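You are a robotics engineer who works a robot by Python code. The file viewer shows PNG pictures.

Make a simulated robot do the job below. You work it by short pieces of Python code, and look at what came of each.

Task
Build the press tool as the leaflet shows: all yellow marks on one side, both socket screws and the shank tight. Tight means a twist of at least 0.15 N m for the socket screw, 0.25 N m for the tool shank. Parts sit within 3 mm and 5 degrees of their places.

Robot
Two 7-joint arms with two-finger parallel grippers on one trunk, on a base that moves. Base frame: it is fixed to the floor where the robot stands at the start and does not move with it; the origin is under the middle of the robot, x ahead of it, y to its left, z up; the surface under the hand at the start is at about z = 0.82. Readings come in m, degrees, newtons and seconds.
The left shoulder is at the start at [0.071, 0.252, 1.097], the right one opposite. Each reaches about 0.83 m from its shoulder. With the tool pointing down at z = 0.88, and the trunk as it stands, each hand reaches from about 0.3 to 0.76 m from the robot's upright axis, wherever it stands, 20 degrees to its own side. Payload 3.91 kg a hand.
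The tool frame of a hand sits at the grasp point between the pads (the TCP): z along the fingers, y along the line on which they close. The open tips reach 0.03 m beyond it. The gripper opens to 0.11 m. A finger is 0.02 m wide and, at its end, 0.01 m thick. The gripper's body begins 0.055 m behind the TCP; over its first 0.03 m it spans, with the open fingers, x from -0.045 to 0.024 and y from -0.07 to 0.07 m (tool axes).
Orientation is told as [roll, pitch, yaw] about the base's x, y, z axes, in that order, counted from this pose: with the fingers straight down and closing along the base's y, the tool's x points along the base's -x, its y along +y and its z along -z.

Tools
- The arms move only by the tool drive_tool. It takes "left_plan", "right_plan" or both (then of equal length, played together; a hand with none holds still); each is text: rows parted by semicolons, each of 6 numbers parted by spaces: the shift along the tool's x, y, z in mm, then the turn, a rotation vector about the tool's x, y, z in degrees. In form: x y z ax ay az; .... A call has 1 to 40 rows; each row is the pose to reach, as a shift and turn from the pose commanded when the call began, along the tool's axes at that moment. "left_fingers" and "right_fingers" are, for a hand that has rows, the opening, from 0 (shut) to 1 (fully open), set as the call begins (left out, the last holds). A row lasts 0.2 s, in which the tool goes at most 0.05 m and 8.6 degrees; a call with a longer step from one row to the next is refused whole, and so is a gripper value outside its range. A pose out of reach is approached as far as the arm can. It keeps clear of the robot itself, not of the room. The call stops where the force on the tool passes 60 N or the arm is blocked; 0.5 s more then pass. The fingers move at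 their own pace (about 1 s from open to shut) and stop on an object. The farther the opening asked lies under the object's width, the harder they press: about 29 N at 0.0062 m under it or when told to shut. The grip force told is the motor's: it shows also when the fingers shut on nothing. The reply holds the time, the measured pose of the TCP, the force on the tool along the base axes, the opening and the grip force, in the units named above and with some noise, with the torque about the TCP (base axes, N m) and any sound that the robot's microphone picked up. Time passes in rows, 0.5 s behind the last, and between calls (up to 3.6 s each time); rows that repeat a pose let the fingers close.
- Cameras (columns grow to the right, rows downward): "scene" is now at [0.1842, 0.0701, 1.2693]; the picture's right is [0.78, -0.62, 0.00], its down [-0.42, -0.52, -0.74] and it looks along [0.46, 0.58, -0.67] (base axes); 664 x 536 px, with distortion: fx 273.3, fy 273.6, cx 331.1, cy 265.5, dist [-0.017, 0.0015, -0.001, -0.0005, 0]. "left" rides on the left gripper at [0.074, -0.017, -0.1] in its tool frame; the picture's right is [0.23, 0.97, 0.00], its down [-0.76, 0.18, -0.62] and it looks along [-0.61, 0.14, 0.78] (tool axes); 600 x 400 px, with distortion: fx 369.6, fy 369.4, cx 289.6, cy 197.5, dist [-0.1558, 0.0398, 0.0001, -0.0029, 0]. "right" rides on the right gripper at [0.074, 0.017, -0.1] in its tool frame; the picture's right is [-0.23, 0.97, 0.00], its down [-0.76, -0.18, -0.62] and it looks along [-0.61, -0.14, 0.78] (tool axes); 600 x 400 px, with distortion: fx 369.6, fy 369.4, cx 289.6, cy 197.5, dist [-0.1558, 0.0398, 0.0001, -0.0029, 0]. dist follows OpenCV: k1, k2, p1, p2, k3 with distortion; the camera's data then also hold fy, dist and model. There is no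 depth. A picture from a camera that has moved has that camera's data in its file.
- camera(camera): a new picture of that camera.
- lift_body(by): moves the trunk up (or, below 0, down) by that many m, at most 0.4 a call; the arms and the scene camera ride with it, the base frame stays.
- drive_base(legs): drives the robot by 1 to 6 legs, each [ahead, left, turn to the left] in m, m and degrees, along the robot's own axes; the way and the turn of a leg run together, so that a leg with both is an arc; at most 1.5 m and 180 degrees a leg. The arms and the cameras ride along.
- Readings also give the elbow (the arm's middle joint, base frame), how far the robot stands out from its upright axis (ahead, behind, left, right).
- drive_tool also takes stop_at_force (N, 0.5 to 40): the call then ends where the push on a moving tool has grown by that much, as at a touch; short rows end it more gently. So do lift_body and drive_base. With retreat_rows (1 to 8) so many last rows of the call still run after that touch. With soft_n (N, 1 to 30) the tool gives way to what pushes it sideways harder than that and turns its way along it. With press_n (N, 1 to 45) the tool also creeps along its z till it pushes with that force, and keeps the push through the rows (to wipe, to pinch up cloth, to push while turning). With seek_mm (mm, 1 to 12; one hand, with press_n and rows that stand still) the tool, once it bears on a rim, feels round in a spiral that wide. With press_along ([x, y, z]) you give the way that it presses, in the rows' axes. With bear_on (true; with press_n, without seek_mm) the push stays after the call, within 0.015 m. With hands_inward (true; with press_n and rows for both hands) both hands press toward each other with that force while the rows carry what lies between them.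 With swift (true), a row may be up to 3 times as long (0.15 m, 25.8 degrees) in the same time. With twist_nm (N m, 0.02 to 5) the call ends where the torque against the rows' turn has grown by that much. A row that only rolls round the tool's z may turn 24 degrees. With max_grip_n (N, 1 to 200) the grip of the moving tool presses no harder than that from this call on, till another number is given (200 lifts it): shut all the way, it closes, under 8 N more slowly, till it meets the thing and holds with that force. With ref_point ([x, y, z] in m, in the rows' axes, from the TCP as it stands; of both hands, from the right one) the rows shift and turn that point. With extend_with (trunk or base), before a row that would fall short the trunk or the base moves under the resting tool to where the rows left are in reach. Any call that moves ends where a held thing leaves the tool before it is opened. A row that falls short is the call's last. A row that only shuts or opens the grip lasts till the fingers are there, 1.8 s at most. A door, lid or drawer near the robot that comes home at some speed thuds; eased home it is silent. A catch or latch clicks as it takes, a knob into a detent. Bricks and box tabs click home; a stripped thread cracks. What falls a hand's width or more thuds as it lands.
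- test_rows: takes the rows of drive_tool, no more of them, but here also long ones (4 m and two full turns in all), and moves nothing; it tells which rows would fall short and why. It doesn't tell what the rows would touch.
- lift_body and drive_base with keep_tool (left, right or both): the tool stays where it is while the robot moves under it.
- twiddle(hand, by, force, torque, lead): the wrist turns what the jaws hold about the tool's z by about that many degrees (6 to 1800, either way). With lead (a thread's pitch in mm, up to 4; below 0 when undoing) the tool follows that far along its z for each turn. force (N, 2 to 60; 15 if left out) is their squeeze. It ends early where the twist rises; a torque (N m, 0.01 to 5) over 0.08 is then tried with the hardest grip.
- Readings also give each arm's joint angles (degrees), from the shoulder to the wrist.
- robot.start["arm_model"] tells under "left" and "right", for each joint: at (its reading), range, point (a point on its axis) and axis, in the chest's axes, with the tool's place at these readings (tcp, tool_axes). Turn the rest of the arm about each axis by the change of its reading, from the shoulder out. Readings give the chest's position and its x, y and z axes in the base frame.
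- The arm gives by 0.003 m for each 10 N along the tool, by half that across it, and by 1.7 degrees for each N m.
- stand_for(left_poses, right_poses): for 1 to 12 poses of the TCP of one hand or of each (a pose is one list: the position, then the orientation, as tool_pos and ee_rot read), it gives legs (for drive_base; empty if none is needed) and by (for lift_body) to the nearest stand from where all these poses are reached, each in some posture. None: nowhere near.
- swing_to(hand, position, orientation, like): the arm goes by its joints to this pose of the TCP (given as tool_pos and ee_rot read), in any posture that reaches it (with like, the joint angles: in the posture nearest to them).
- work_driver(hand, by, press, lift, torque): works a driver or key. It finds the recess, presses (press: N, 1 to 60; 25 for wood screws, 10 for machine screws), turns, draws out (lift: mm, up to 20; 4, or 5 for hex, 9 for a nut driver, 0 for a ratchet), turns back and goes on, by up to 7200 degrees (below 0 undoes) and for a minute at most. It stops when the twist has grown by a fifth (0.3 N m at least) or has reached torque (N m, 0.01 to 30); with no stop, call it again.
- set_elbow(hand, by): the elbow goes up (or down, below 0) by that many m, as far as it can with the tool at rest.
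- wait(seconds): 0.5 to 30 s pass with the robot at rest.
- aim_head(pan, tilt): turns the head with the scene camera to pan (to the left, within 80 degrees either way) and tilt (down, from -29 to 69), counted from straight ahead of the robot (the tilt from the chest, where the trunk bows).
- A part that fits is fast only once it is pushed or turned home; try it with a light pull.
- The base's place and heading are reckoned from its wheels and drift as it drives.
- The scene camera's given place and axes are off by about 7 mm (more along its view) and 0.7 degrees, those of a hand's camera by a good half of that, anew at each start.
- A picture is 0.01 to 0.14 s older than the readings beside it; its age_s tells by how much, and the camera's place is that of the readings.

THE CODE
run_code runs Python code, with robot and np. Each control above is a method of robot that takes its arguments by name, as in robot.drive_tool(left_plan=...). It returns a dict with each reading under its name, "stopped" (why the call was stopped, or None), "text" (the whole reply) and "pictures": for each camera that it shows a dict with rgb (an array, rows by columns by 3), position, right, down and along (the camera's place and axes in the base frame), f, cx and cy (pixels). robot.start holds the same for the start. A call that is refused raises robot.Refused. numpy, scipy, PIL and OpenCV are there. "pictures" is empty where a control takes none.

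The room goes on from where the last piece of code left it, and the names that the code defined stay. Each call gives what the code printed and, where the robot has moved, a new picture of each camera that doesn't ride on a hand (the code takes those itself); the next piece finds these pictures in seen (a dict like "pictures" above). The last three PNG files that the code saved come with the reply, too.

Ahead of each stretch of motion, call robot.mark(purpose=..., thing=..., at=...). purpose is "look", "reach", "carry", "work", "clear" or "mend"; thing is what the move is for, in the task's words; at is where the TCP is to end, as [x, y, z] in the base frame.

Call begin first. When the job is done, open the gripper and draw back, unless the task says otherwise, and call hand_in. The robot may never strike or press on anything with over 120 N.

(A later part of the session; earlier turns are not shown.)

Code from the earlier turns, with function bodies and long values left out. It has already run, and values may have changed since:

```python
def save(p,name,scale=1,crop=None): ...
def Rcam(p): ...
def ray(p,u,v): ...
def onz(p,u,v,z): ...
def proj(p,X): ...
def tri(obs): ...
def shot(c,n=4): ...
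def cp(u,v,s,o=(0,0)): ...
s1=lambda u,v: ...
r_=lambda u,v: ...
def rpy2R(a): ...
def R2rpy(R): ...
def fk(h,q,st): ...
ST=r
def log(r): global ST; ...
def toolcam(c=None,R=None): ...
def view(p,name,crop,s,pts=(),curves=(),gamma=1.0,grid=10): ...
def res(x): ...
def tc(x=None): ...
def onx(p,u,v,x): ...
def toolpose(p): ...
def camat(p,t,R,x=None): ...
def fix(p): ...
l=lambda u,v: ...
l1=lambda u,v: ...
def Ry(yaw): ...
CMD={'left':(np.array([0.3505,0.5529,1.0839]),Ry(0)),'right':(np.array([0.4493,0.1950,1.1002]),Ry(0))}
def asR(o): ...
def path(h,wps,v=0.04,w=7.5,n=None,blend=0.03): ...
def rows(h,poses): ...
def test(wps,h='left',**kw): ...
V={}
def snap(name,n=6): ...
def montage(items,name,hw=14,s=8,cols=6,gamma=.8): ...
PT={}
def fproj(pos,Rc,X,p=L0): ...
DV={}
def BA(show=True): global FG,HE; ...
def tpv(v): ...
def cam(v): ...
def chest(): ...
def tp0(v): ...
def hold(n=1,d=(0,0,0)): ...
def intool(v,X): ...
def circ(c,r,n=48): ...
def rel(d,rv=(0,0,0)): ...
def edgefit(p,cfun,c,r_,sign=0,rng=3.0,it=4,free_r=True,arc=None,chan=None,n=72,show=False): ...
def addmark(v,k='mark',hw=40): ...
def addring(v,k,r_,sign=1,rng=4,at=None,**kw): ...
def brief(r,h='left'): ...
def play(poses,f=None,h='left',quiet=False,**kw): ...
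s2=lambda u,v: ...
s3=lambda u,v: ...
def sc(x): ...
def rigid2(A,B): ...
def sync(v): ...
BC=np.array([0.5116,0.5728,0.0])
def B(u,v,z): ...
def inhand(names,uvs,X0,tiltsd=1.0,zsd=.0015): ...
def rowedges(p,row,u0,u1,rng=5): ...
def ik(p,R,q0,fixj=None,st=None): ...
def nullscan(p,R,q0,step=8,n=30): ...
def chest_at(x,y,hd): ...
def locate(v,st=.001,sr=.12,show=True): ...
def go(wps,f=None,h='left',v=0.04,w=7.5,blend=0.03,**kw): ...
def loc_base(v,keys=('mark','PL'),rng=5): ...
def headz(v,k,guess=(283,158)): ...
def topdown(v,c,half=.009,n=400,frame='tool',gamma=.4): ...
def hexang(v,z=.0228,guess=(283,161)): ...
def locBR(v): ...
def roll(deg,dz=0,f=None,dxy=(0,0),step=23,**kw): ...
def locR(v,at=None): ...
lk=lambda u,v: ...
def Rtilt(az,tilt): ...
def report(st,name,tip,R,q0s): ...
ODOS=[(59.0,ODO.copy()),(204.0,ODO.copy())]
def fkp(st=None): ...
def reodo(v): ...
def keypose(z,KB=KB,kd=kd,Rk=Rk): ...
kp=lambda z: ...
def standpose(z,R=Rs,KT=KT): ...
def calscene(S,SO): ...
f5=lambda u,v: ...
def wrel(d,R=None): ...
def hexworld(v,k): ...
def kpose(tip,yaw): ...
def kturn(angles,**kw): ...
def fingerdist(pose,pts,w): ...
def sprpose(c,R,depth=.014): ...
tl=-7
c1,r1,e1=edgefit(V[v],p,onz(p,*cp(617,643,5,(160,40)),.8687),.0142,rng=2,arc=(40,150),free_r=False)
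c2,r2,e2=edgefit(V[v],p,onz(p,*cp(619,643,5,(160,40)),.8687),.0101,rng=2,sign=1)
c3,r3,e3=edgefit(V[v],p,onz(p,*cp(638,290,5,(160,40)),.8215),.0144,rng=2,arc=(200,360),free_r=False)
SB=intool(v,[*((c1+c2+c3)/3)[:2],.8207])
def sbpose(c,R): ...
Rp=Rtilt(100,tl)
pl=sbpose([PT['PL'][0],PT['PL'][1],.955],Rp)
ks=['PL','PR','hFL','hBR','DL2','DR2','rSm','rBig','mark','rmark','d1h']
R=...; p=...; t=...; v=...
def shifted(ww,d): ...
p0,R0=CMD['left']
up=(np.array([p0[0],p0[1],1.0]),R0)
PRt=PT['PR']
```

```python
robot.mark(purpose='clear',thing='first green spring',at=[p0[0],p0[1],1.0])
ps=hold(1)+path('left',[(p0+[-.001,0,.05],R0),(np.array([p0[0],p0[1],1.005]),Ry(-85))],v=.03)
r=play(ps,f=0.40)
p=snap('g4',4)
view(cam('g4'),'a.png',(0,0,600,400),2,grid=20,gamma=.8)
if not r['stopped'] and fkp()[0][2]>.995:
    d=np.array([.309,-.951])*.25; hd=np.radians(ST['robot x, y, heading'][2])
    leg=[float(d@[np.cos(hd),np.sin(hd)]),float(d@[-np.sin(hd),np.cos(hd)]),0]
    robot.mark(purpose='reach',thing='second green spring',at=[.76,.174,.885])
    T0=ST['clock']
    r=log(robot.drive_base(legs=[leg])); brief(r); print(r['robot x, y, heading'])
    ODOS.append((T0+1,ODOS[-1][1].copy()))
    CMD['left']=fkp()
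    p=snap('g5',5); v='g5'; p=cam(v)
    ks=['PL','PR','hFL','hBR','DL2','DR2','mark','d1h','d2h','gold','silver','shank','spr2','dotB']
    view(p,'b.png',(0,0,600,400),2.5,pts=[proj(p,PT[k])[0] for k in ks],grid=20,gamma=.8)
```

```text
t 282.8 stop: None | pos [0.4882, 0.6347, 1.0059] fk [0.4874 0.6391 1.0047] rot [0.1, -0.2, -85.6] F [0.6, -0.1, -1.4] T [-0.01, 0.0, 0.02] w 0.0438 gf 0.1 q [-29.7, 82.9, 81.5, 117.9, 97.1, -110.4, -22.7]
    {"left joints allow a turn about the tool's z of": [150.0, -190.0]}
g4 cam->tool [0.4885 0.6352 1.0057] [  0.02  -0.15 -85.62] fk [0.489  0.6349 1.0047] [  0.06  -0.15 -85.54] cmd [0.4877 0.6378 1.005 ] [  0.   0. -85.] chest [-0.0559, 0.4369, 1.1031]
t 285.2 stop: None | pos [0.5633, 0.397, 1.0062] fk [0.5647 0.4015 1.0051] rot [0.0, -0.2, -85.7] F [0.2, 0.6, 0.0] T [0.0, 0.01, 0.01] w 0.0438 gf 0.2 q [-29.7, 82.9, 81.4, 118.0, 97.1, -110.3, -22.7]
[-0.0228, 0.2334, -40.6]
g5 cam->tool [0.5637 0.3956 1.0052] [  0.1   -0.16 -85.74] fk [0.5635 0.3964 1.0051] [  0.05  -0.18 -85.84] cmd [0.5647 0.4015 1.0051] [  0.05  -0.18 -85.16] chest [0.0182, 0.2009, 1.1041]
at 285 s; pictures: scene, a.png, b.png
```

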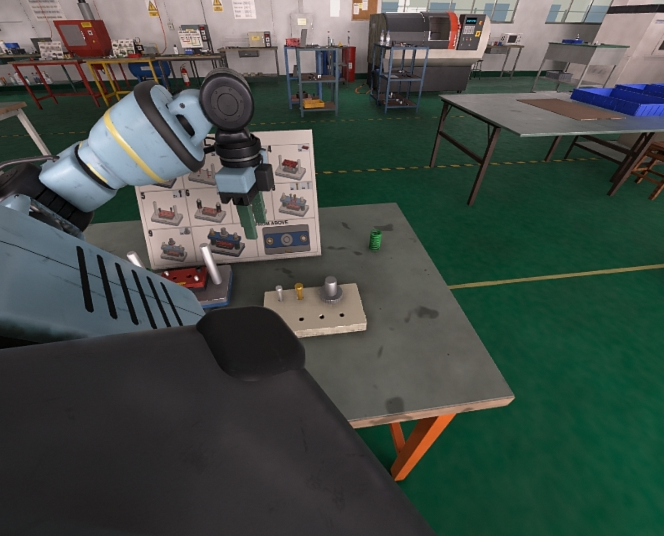

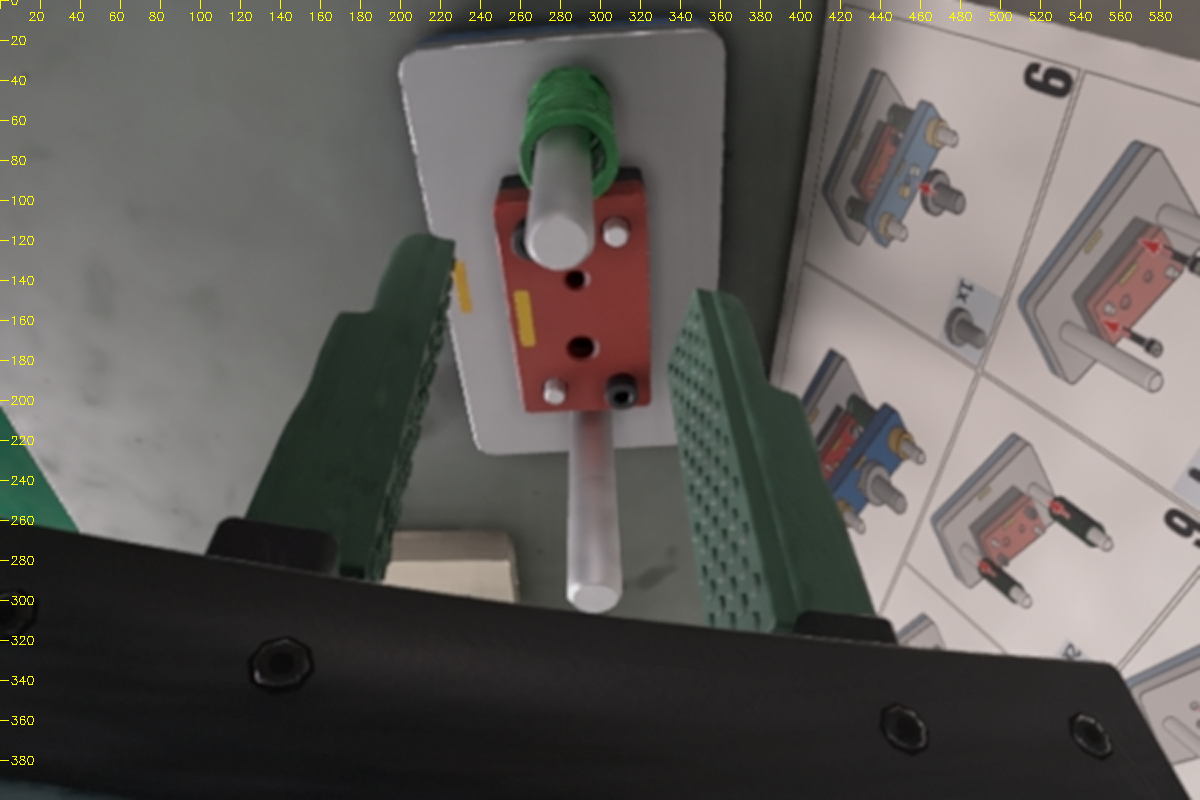

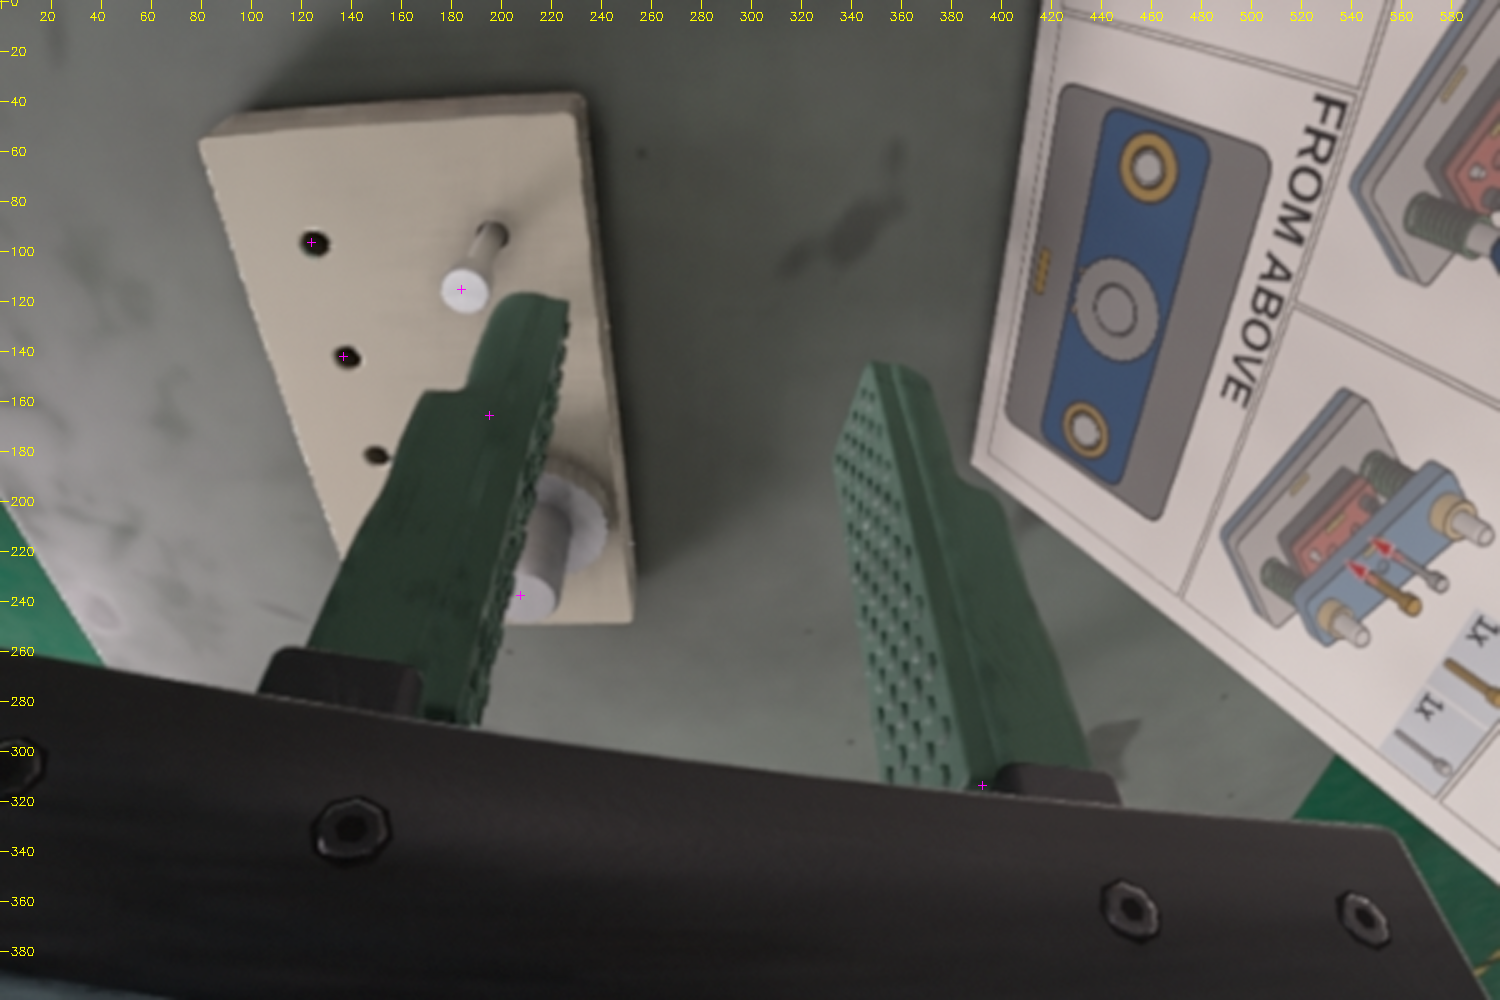

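```python
v='g5'
addring(v,'d1h',.0042,sign=0,at=cp(315,243,2.5),rng=2); addring(v,'d2h',.0042,sign=0,at=cp(347,357,2.5),rng=2); addring(v,'silver',.006,sign=0,at=cp(464,291,2.5),rng=2)
reodo(v); CMD['left']=tpv(v)
R2_=Ry(-110); g=sprpose(PT['spr2'],R2_)
r=go([(g[0]+[-.03,.025,.07],R2_),(g[0]+[0,0,.032],R2_)],f=.44)
p=snap('g6',5); v='g6'; p=cam(v)
view(p,'a.png',(0,0,600,400),2.5,curves=[proj(p,circ(PT['spr2'],.0143)),proj(p,circ(PT['spr2']-[0,0,.048],.0143))],grid=20,gamma=.8)
```

```text
g5 d1h [125.56  97.05] r 4.27 e 0.2
g5 d2h [138.53 142.58] r 4.23 e 0.1
g5 silver [185.34 116.16] r 6.19 e 0.1
odo [-0.8462  0.4403 -1.0377  0.1727 -0.2614  0.4041 -0.1264] 0.660953263604938
locate g5 [0.08 0.07 0.21] [-0.03  0.04 -0.01] {'d1h': [-0.1, 0.0], 'd2h': [-0.2, 0.1], 'silver': [0.3, -0.1]}
t 287.8 stop: None | pos [0.7584, 0.1643, 0.916] fk [0.761  0.1727 0.9147] rot [0.2, 0.2, -110.6] F [-0.4, 0.3, -0.1] T [-0.02, 0.01, 0.01] w 0.048 gf 0.1 q [-51.5, 136.2, 74.2, 51.8, 100.6, -85.8, -63.0]
    {"left joints allow a turn about the tool's z of": [110.0, -240.0]}
g6 cam->tool [0.7562 0.1648 0.9152] [   0.11    0.26 -110.63] fk [0.7582 0.1651 0.9147] [   0.18    0.27 -110.47] cmd [0.76   0.174  0.9167] [   0.    0. -110.] chest [0.0181, 0.2004, 1.1022]
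at 288 s; pictures: scene, a.png
```

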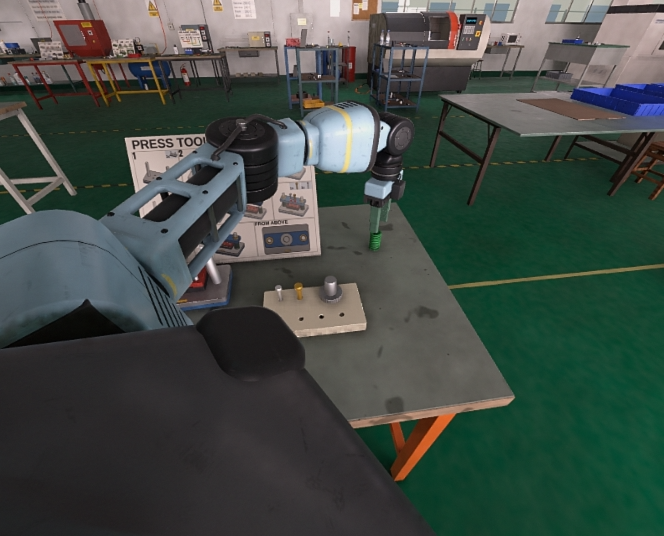

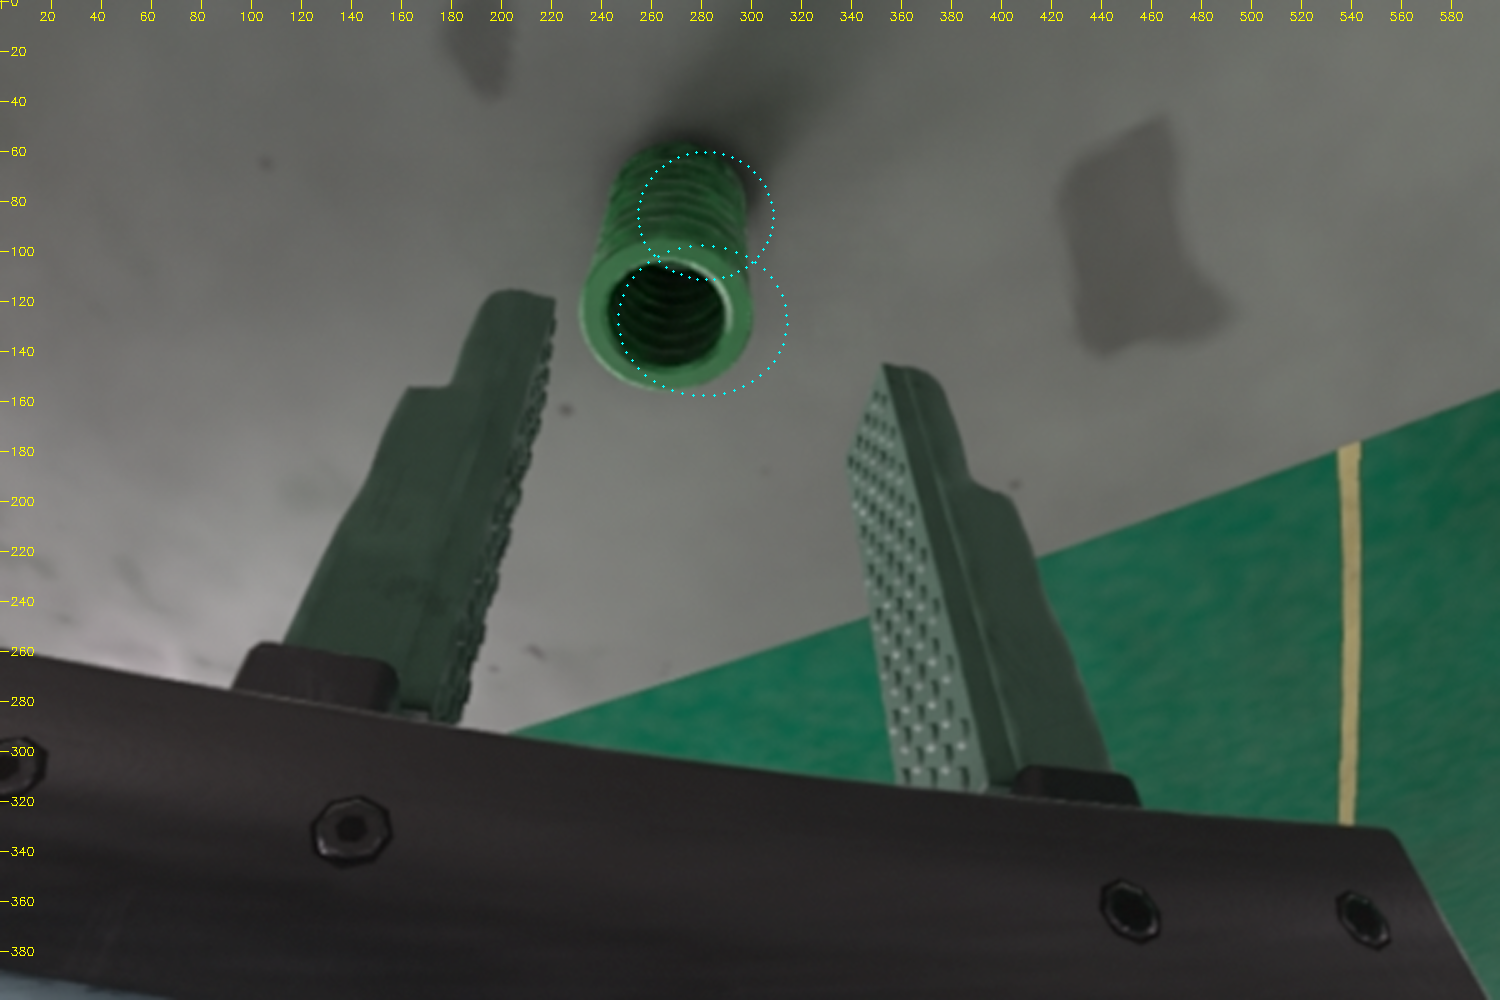

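```python
v='g6'; p=cam(v)
c1,r1,e1=edgefit(V[v],p,onz(p,266.5,124,.8687),.0143,rng=2,arc=(-10,190)); print(c1,r1,e1)
c2,r2,e2=edgefit(V[v],p,c1,.0102,rng=2,sign=1); print(c2,r2,e2)
CMD['left']=tpv(v)
c=(c1+c2)/2; g=sprpose(c,R2_); print(g[0]-CMD['left'][0])
if np.linalg.norm(c-PT['spr2'])<.009:
    r=go([(g[0]+[0,0,.018],R2_),g],v=.015,blend=.005)
    r=play(hold(1),f=0)
    p=snap('g7',5); v='g7'; p=cam(v)
    view(p,'a.png',(160,40,420,260),5,curves=[proj(p,circ(c,.0143)),proj(p,circ(c,.0102)),proj(p,circ(c-[0,0,.048],.0143))],grid=20,gamma=.8)
```

```text
[0.7545 0.1761 0.8687] 0.01433185224949731 0.09705247761551125
[0.7541 0.1763 0.8687] 0.00997948417731929 0.10244467528012191
[-0.0067  0.0035 -0.03  ]
t 289.0 stop: None | pos [0.7522, 0.1686, 0.8856] fk [0.7539 0.1766 0.8857] rot [-0.2, -0.1, -110.4] F [0.8, 0.8, 0.0] T [0.0, 0.02, -0.02] w 0.048 gf 0.0 q [-53.7, 134.5, 73.5, 55.1, 100.7, -82.7, -61.6]
    {"left joints allow a turn about the tool's z of": [110.0, -230.0]}
t 289.5 stop: None | pos [0.7522, 0.1687, 0.8855] fk [0.7538 0.1766 0.8857] rot [-0.2, -0.1, -110.4] F [0.1, 0.9, -0.6] T [-0.02, 0.0, 0.02] w 0.0284 gf 28.5 q [-53.7, 134.5, 73.5, 55.1, 100.7, -82.7, -61.6]
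    {'left_mean force': [0.0, 0.01, 0.19], 'right_mean force': [0.19, 0.16, -0.21], "left joints allow a turn about the tool's z of": [110.0, -230.0]}
g7 cam->tool [0.7514 0.1691 0.8856] [  -0.29   -0.03 -110.49] fk [0.7511 0.169  0.8857] [  -0.26   -0.07 -110.55] cmd [0.7543 0.1762 0.8847] [   0.    0. -110.] chest [0.0182, 0.2004, 1.1022]
at 290 s; pictures: scene, a.png
```

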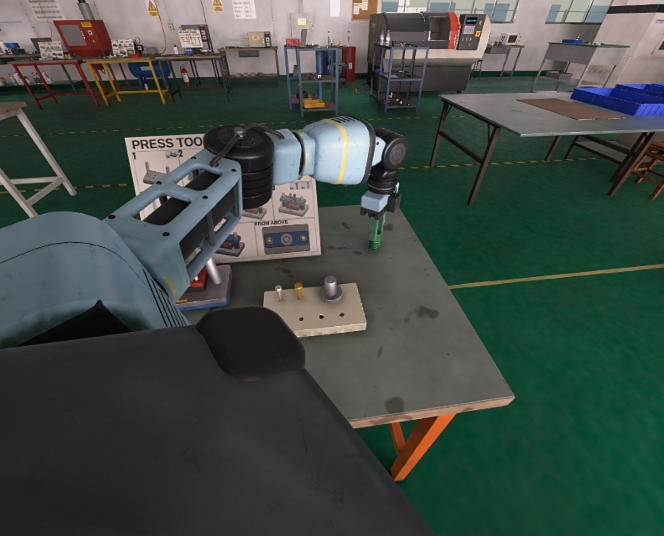

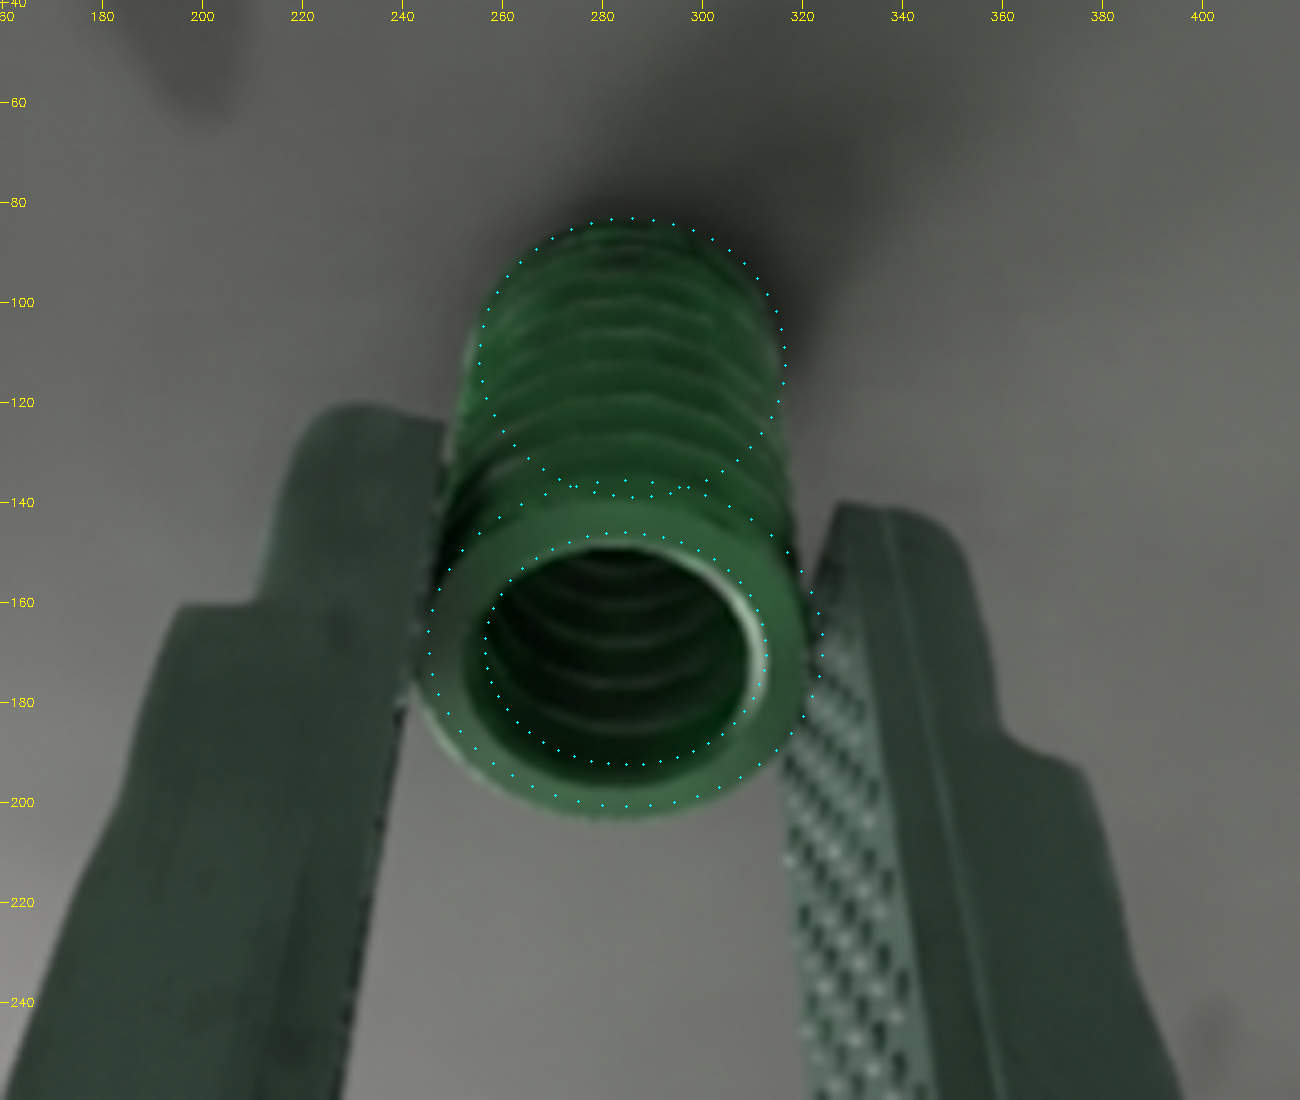

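```python
v='g7'; p=cam(v)
c1,r1,e1=edgefit(V[v],p,onz(p,*cp(612,662,5,(160,40)),.8687),.0143,rng=2,arc=(30,160),free_r=False); print(c1,r1,e1)
c2,r2,e2=edgefit(V[v],p,onz(p,*cp(612,664,5,(160,40)),.8687),.0101,rng=2,sign=1); print(c2,r2,e2)
SB=intool(v,[*((c1+c2)/2)[:2],.8207]); print(SB); SB[1]*=.5
Rp=Ry(-75); P=PT['PR']; pl=sbpose([P[0],P[1],.954],Rp)
p0,R0=CMD['left']
robot.mark(purpose='carry',thing='second green spring',at=list(sbpose([P[0],P[1],.843],Rp)[0]))
r=go([(p0+[0,0,.05],R0),([.64,.25,1.01],-95),(pl[0]+[.017,-.05,.008],Rp),pl],blend=.04)
p=snap('g8',5); v='g8'; p=cam(v); t,R=tpv(v)
ks=['PL','PR','hFL','hBR','DL2','DR2','rSm','rBig','mark','rmark','d1h','d2h','silver','gold','shank']
view(p,'a.png',(0,0,600,400),2.5,pts=[proj(p,PT[k])[0] for k in ks],curves=[proj(p,circ(t+R@SB,.0144))],grid=20,gamma=.8)
```

```text
[0.7535 0.175  0.8687] 0.0143 0.0916407280515227
[0.7533 0.1754 0.8687] 0.010030849376477642 0.10194824015073609
[-0.0014  0.0003  0.065 ]
t 292.8 stop: None | pos [0.5373, 0.5086, 1.0213] fk [0.5353 0.5137 1.0213] rot [-0.1, -0.2, -75.9] F [0.1, -0.1, -1.6] T [-0.02, 0.0, 0.03] w 0.028 gf 28.9 q [-46.5, 66.7, 103.3, 117.7, 97.8, -114.9, -29.7]
    {"left joints allow a turn about the tool's z of": [140.0, -200.0]}
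g8 cam->tool [0.5372 0.508  1.0203] [ -0.22  -0.11 -75.94] fk [0.5362 0.5085 1.0213] [ -0.12  -0.25 -75.93] cmd [0.5359 0.5103 1.019 ] [  0.   0. -75.] chest [0.0177, 0.2003, 1.1052]
at 293 s; pictures: scene, a.png
```

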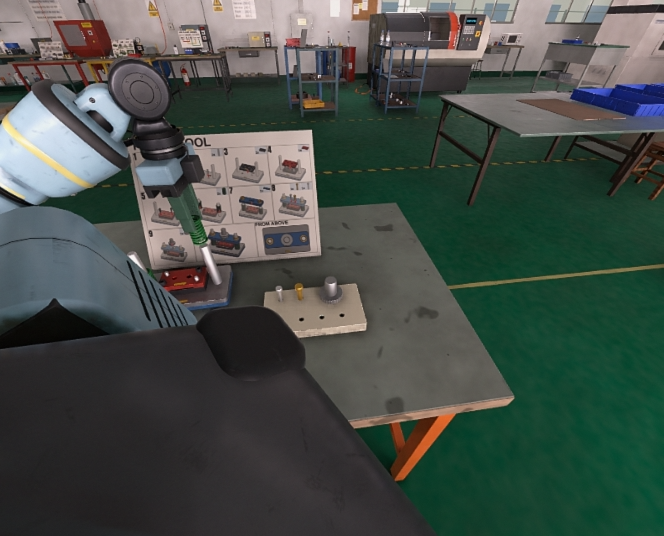

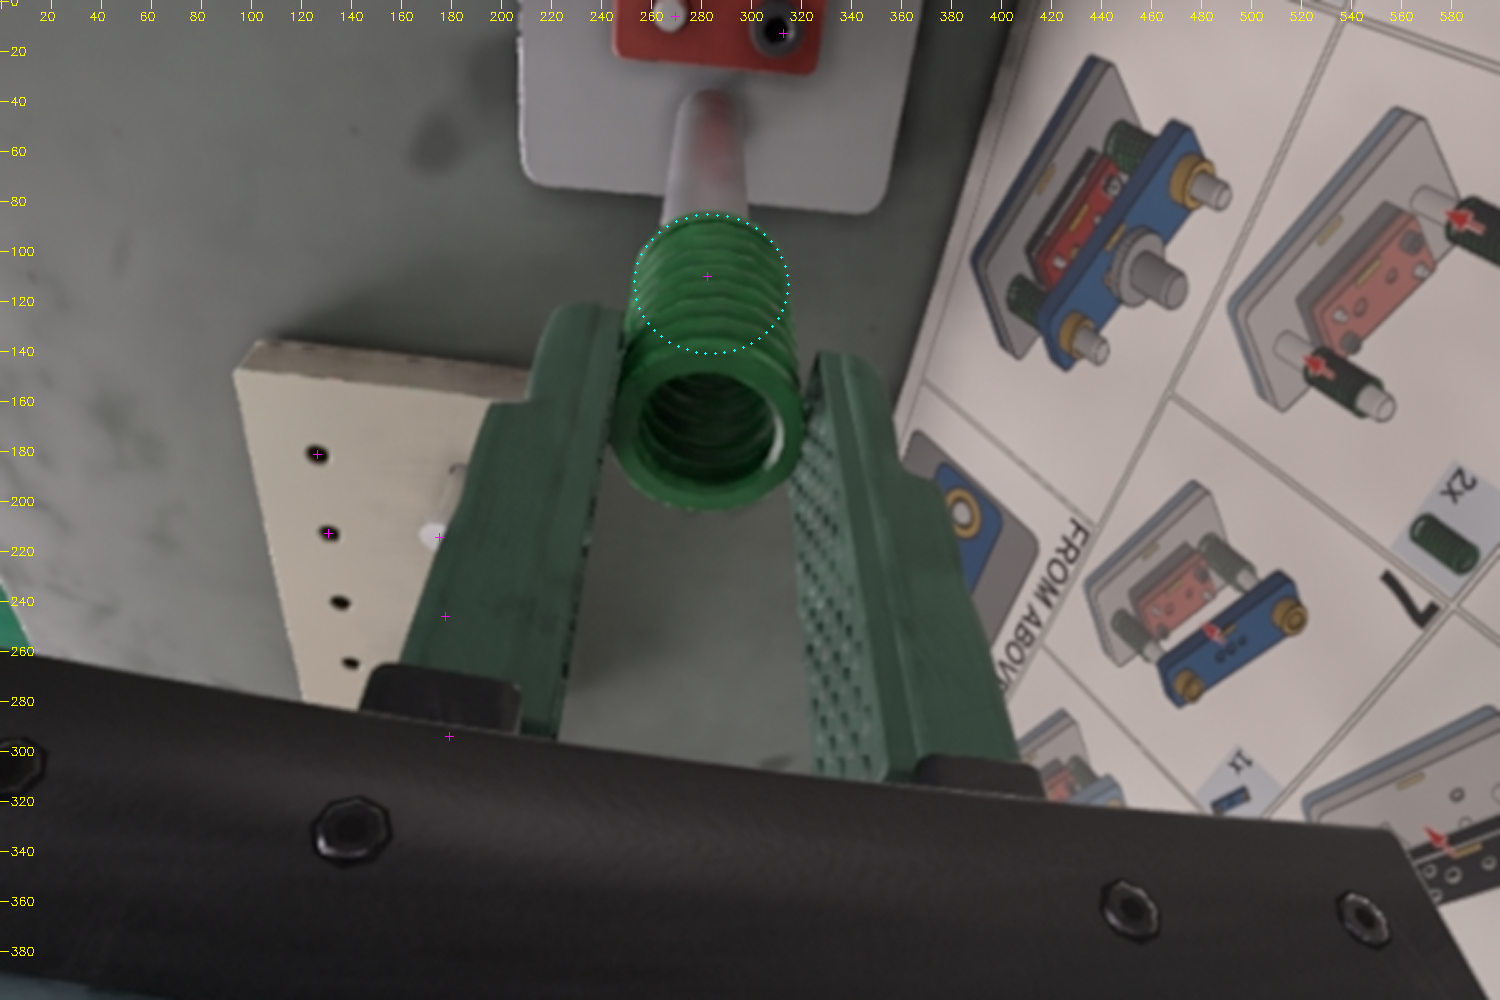

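```python
v='g8'
addring(v,'d1h',.0042,sign=0,at=cp(317,454,2.5),rng=2); addring(v,'d2h',.0042,sign=0,at=cp(329,533,2.5),rng=2)
addring(v,'hBR',.0035,sign=1,at=cp(776,30,2.5),rng=2); addring(v,'DR2',.0037,sign=-1,at=cp(669,15,2.5),rng=2,arc=(-20,200),free_r=False)
locate(v,.002,.25); t,R=tpv(v); p=cam(v); b=t+R@SB; print(t,R2rpy(R),b,PT['PR'])
c3,r3,e3=edgefit(V[v],p,b+[0,0,.0005],.0143,rng=2,arc=(185,355),free_r=False); print(c3,r3,e3)
def cyl(c,r_,z0,z1,p):
    d=np.array(c)[:2]-np.array(p['position'])[:2]; L=np.linalg.norm(d); a=np.arctan2(d[1],d[0]); b=np.arccos(r_/L)
    return [proj(p,[[c[0]-r_*np.cos(a+s*b),c[1]-r_*np.sin(a+s*b),z] for z in np.linspace(z0,z1,25)]) for s in (1,-1)]
view(p,'a.png',(220,0,350,150),7,pts=[proj(p,PT[k])[0] for k in ks],curves=[proj(p,circ(c3,.0143))]+cyl(PT['PR'],.0095,.843,.94,p),grid=20,gamma=.8)
```

```text
g8 d1h [126.47 181.39] r 4.25 e 0.1
g8 d2h [131.3  212.94] r 4.05 e 0.09
g8 hBR [309.87  11.58] r 3.08 e 0.1
g8 DR2 [267.21   5.61] r 3.7 e 0.1
locate g8 [1.5  0.42 0.45] [-0.07  0.03 -0.41] {'d1h': [-0.1, 0.0], 'd2h': [-0.1, -0.0], 'hBR': [0.3, 0.3], 'DR2': [-0.2, -0.3]}
[0.5368 0.5141 1.0218] [ -0.1625  -0.3124 -75.7182] [0.5372 0.5125 0.9567] [0.5364 0.509  0.9451]
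[0.5377 0.5123 0.9572] 0.0143 0.19441435228052445
at 293 s; pictures: a.png
```

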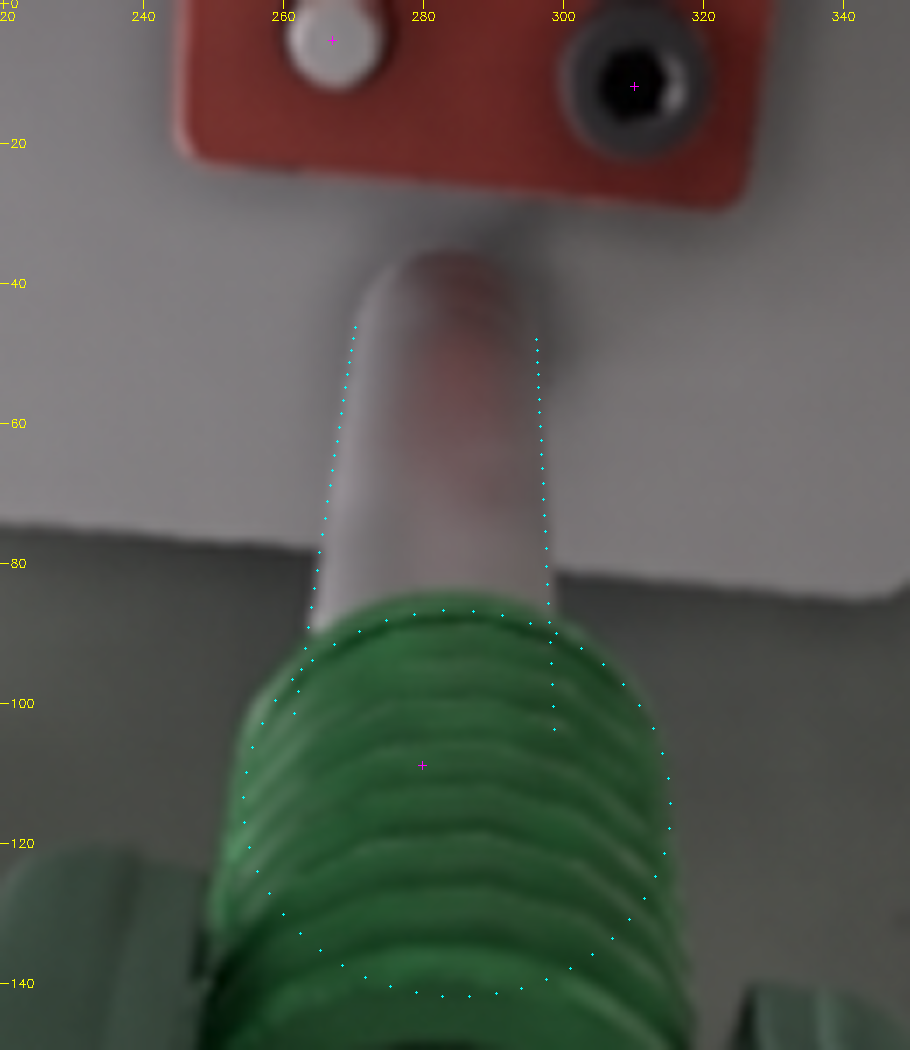

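```python
SB=SB+np.array([.0005,.0002,0]); CMD['left']=tpv('g8'); Rp=Ry(-75.5)
ps=[sbpose([P[0],P[1],z],Rp) for z in [.953,.949,.946,.943,.94]+list(np.arange(.935,.899,-.005))]
r=play(ps,stop_at_force=6)
t,R=fkp(); print(t+DV['g8'][:3]+R@SB)
p=snap('g9',4); v='g9'; DV[v]=DV['g8']; p=cam(v); t,R=tpv(v)
view(p,'a.png',(0,0,600,400),2.5,pts=[proj(p,PT[k])[0] for k in ks],curves=[proj(p,circ(t+R@SB,.0144))],grid=20,gamma=.8)
```

```text
t 295.8 stop: None | pos [0.5354, 0.503, 0.9654] fk [0.535  0.5095 0.9658] rot [-0.2, 0.4, -75.3] F [-0.5, 2.9, -0.1] T [0.09, 0.03, 0.01] w 0.028 gf 29.3 q [-47.5, 63.8, 93.9, 121.0, 93.0, -106.1, -29.7]
    {"left joints allow a turn about the tool's z of": [140.0, -200.0]}
[0.5368 0.5096 0.9012]
g9 cam->tool [0.5359 0.5044 0.9653] [ -0.26   0.6  -75.44] fk [0.5359 0.5043 0.9658] [ -0.15   0.41 -75.39] cmd [0.5358 0.5098 0.965 ] [  0.    0.  -75.5] chest [0.0177, 0.2006, 1.1052]
at 296 s; pictures: scene, a.png
```

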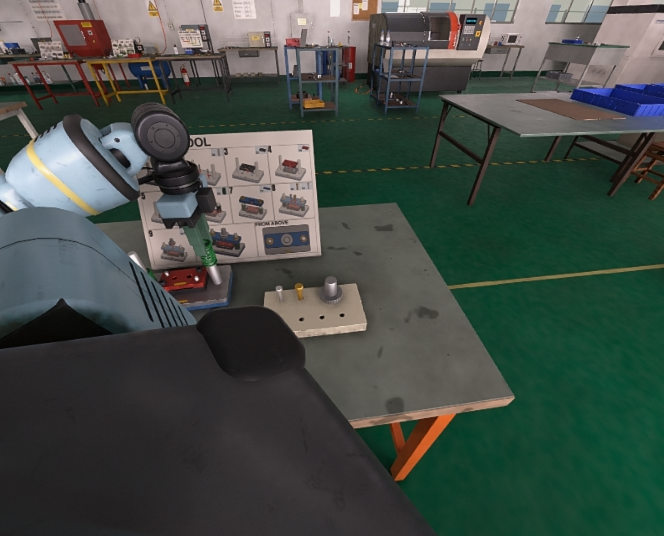

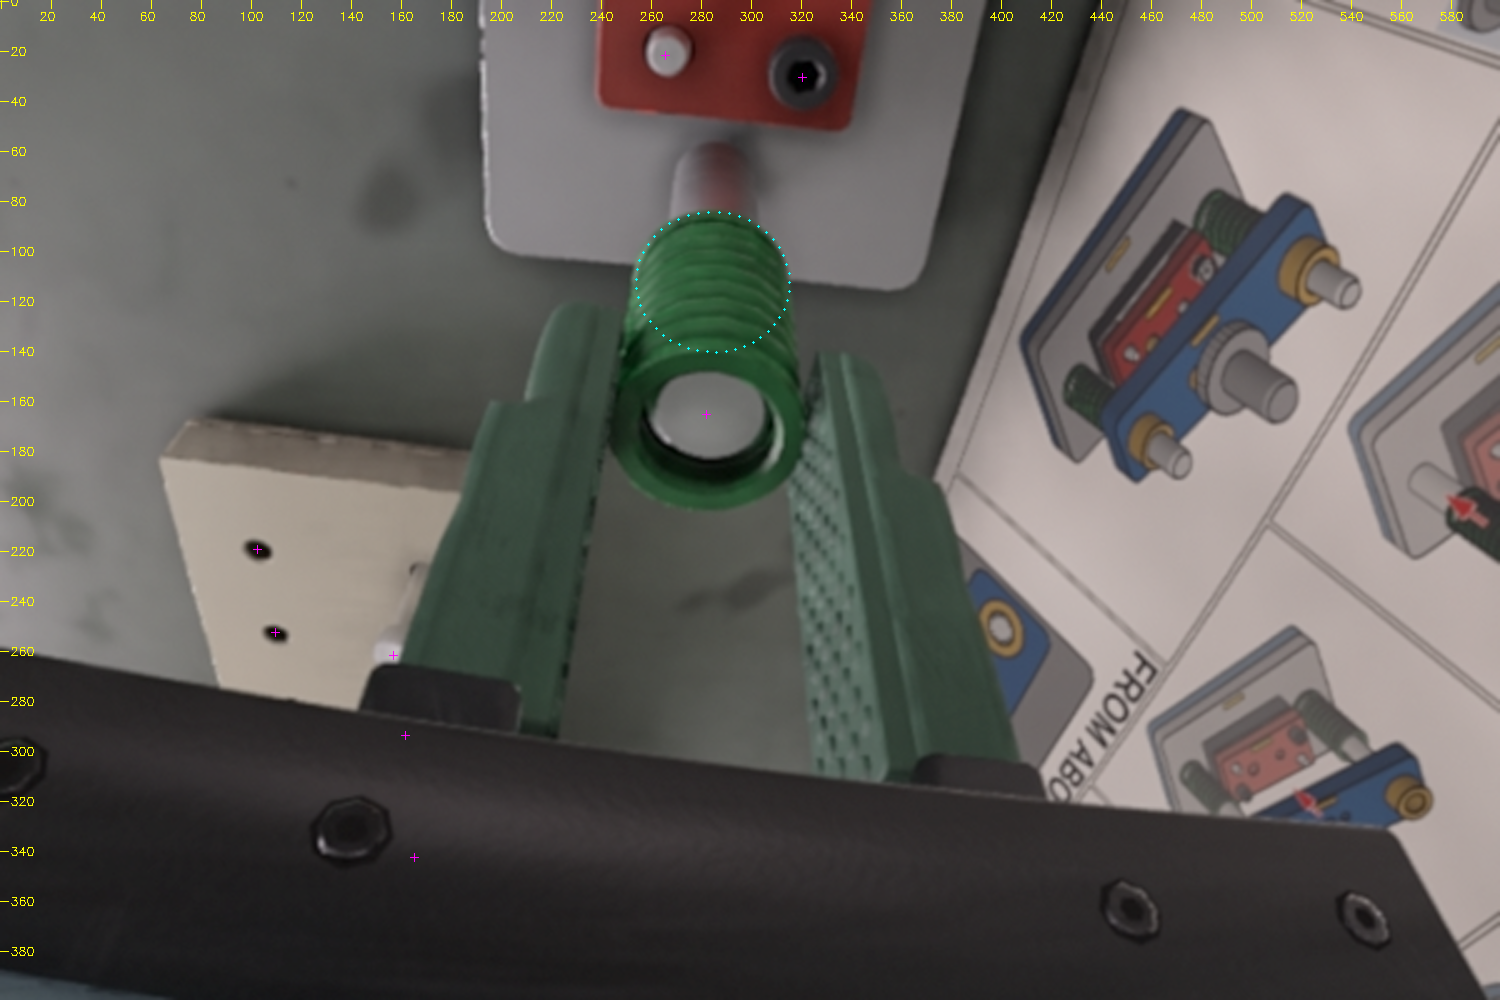

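```python
ps=[sbpose([P[0]-.0002,P[1]+.0009,z],Rp) for z in list(np.arange(.895,.846,-.005))+[.8455,.843,.8415,.84,.8385]]
r=play(ps,stop_at_force=7)
t,R=fkp(); print(t+DV['g8'][:3]+R@SB)
p=snap('g10',4); v='g10'; DV[v]=DV['g8']; p=cam(v); t,R=tpv(v)
view(p,'a.png',(0,0,600,400),2,pts=[proj(p,PT[k])[0] for k in ks],curves=[proj(p,circ(t+R@SB,.0144))],grid=20,gamma=.8)
```

```text
t 299.2 stop: stopped in row 15 (left hand): the force on the tool changed by as much as was asked; the commanded pose now lies on the row's line, as far along as the tool got | pos [0.536, 0.5041, 0.9085] fk [0.5349 0.5073 0.9094] rot [-0.1, 0.3, -75.4] F [0.8, 1.1, 0.3] T [0.02, -0.04, 0.0] w 0.028 gf 28.3 q [-50.3, 61.8, 85.5, 122.2, 88.2, -95.9, -30.8]
    {"left joints allow a turn about the tool's z of": [140.0, -200.0]}
[0.5368 0.5072 0.8448]
g10 cam->tool [0.5357 0.5041 0.9095] [ -0.14   0.19 -75.46] fk [0.5358 0.5021 0.9094] [ -0.07   0.26 -75.56] cmd [0.5349 0.5073 0.9094] [  0.    0.  -75.5] chest [0.0178, 0.1985, 1.1041]
at 299 s; pictures: scene, a.png
```

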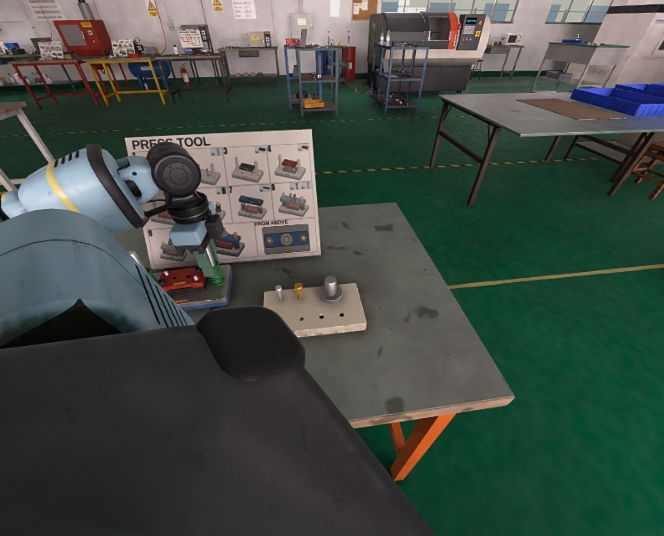

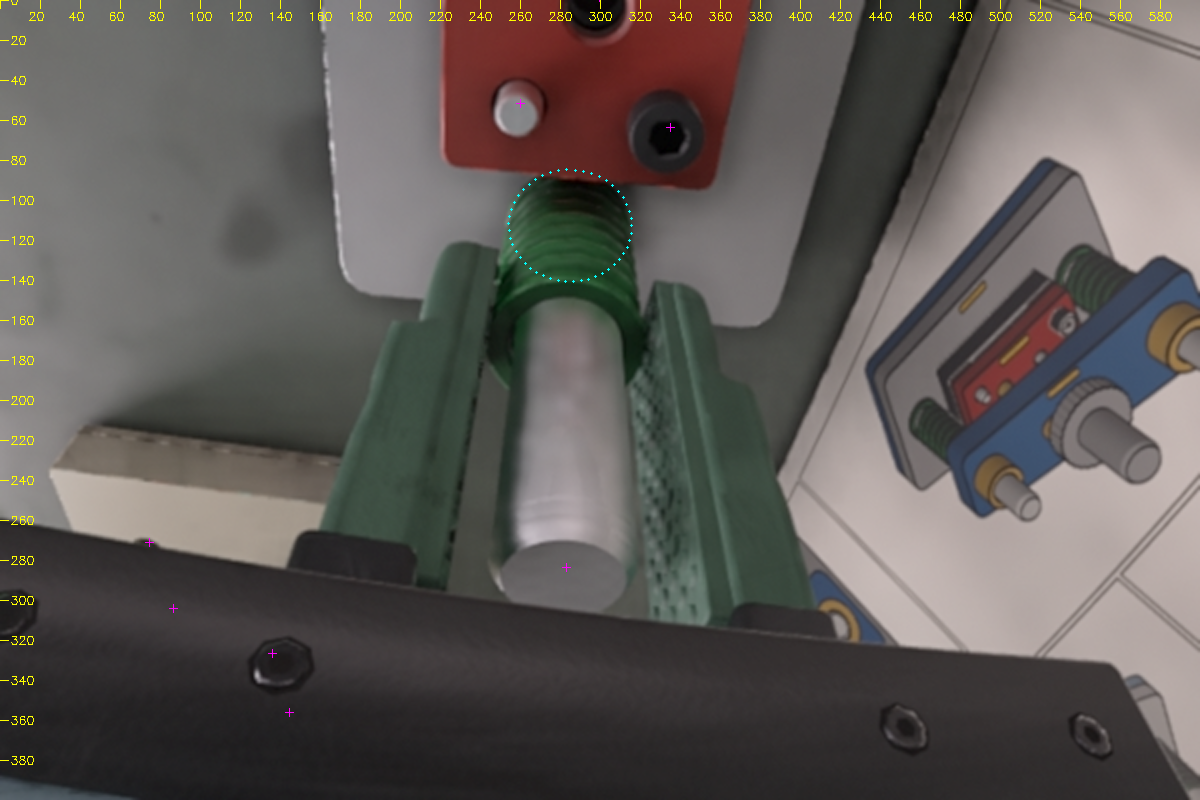

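```python
p0,R0=CMD['left']; p0=p0+[0.001,.003,-.001]; CMD['left']=(p0,R0)
m=PT['bMid']; Rb=Ry(-71)
robot.mark(purpose='reach',thing='blue top plate',at=[m[0],m[1],.864])
ps=hold(1)+path('left',[([p0[0],p0[1],1.01],R0),([.45,.68,1.005],Rb),([m[0],m[1],.96],Rb),([m[0],m[1],.905],Rb)],blend=.025)
tt=robot.test_rows(left_plan=rows('left',ps))['text']; print(len(ps),tt)
pil=[np.array([PT[k][0]+.0095*np.cos(a),PT[k][1]+.0095*np.sin(a),z]) for k in('PL','PR') for a in np.arange(0,6.3,.5) for z in (.9,.92,.945)]
print([int(fingerdist(q,pil,.068)*1e3) for q in ps])
if 'every' in tt:
    r=play(ps,f=.62)
    p=snap('b0',6); v='b0'; p=cam(v)
    ks=['bSm','bMid','bBig','bmark','bushR','dotA']
    view(p,'a.png',(0,0,600,400),2.5,pts=[proj(p,PT[k])[0] for k in ks],grid=20,gamma=.8)
```

```text
17 every row is in reach
[4, 14, 24, 26, 41, 58, 42, 33, 39, 65, 99, 135, 161, 191, 210, 205, 204]
t 303.5 stop: None | pos [0.3653, 0.8608, 0.9053] fk [0.3592 0.8646 0.907 ] rot [0.2, 0.2, -70.8] F [-0.7, 0.8, -0.2] T [0.02, 0.03, 0.0] w 0.0679 gf 0.0 q [-50.7, 28.1, 95.0, 86.1, 80.8, -98.6, -97.1]
    {"left joints allow a turn about the tool's z of": [70.0, -270.0]}
b0 cam->tool [0.3643 0.8615 0.9057] [  0.1    0.26 -70.86] fk [0.3639 0.8614 0.907 ] [  0.09   0.29 -70.89] cmd [0.3663 0.8682 0.905 ] [  0.   0. -71.] chest [0.0167, 0.2008, 1.1076]
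at 304 s; pictures: scene, a.png
```

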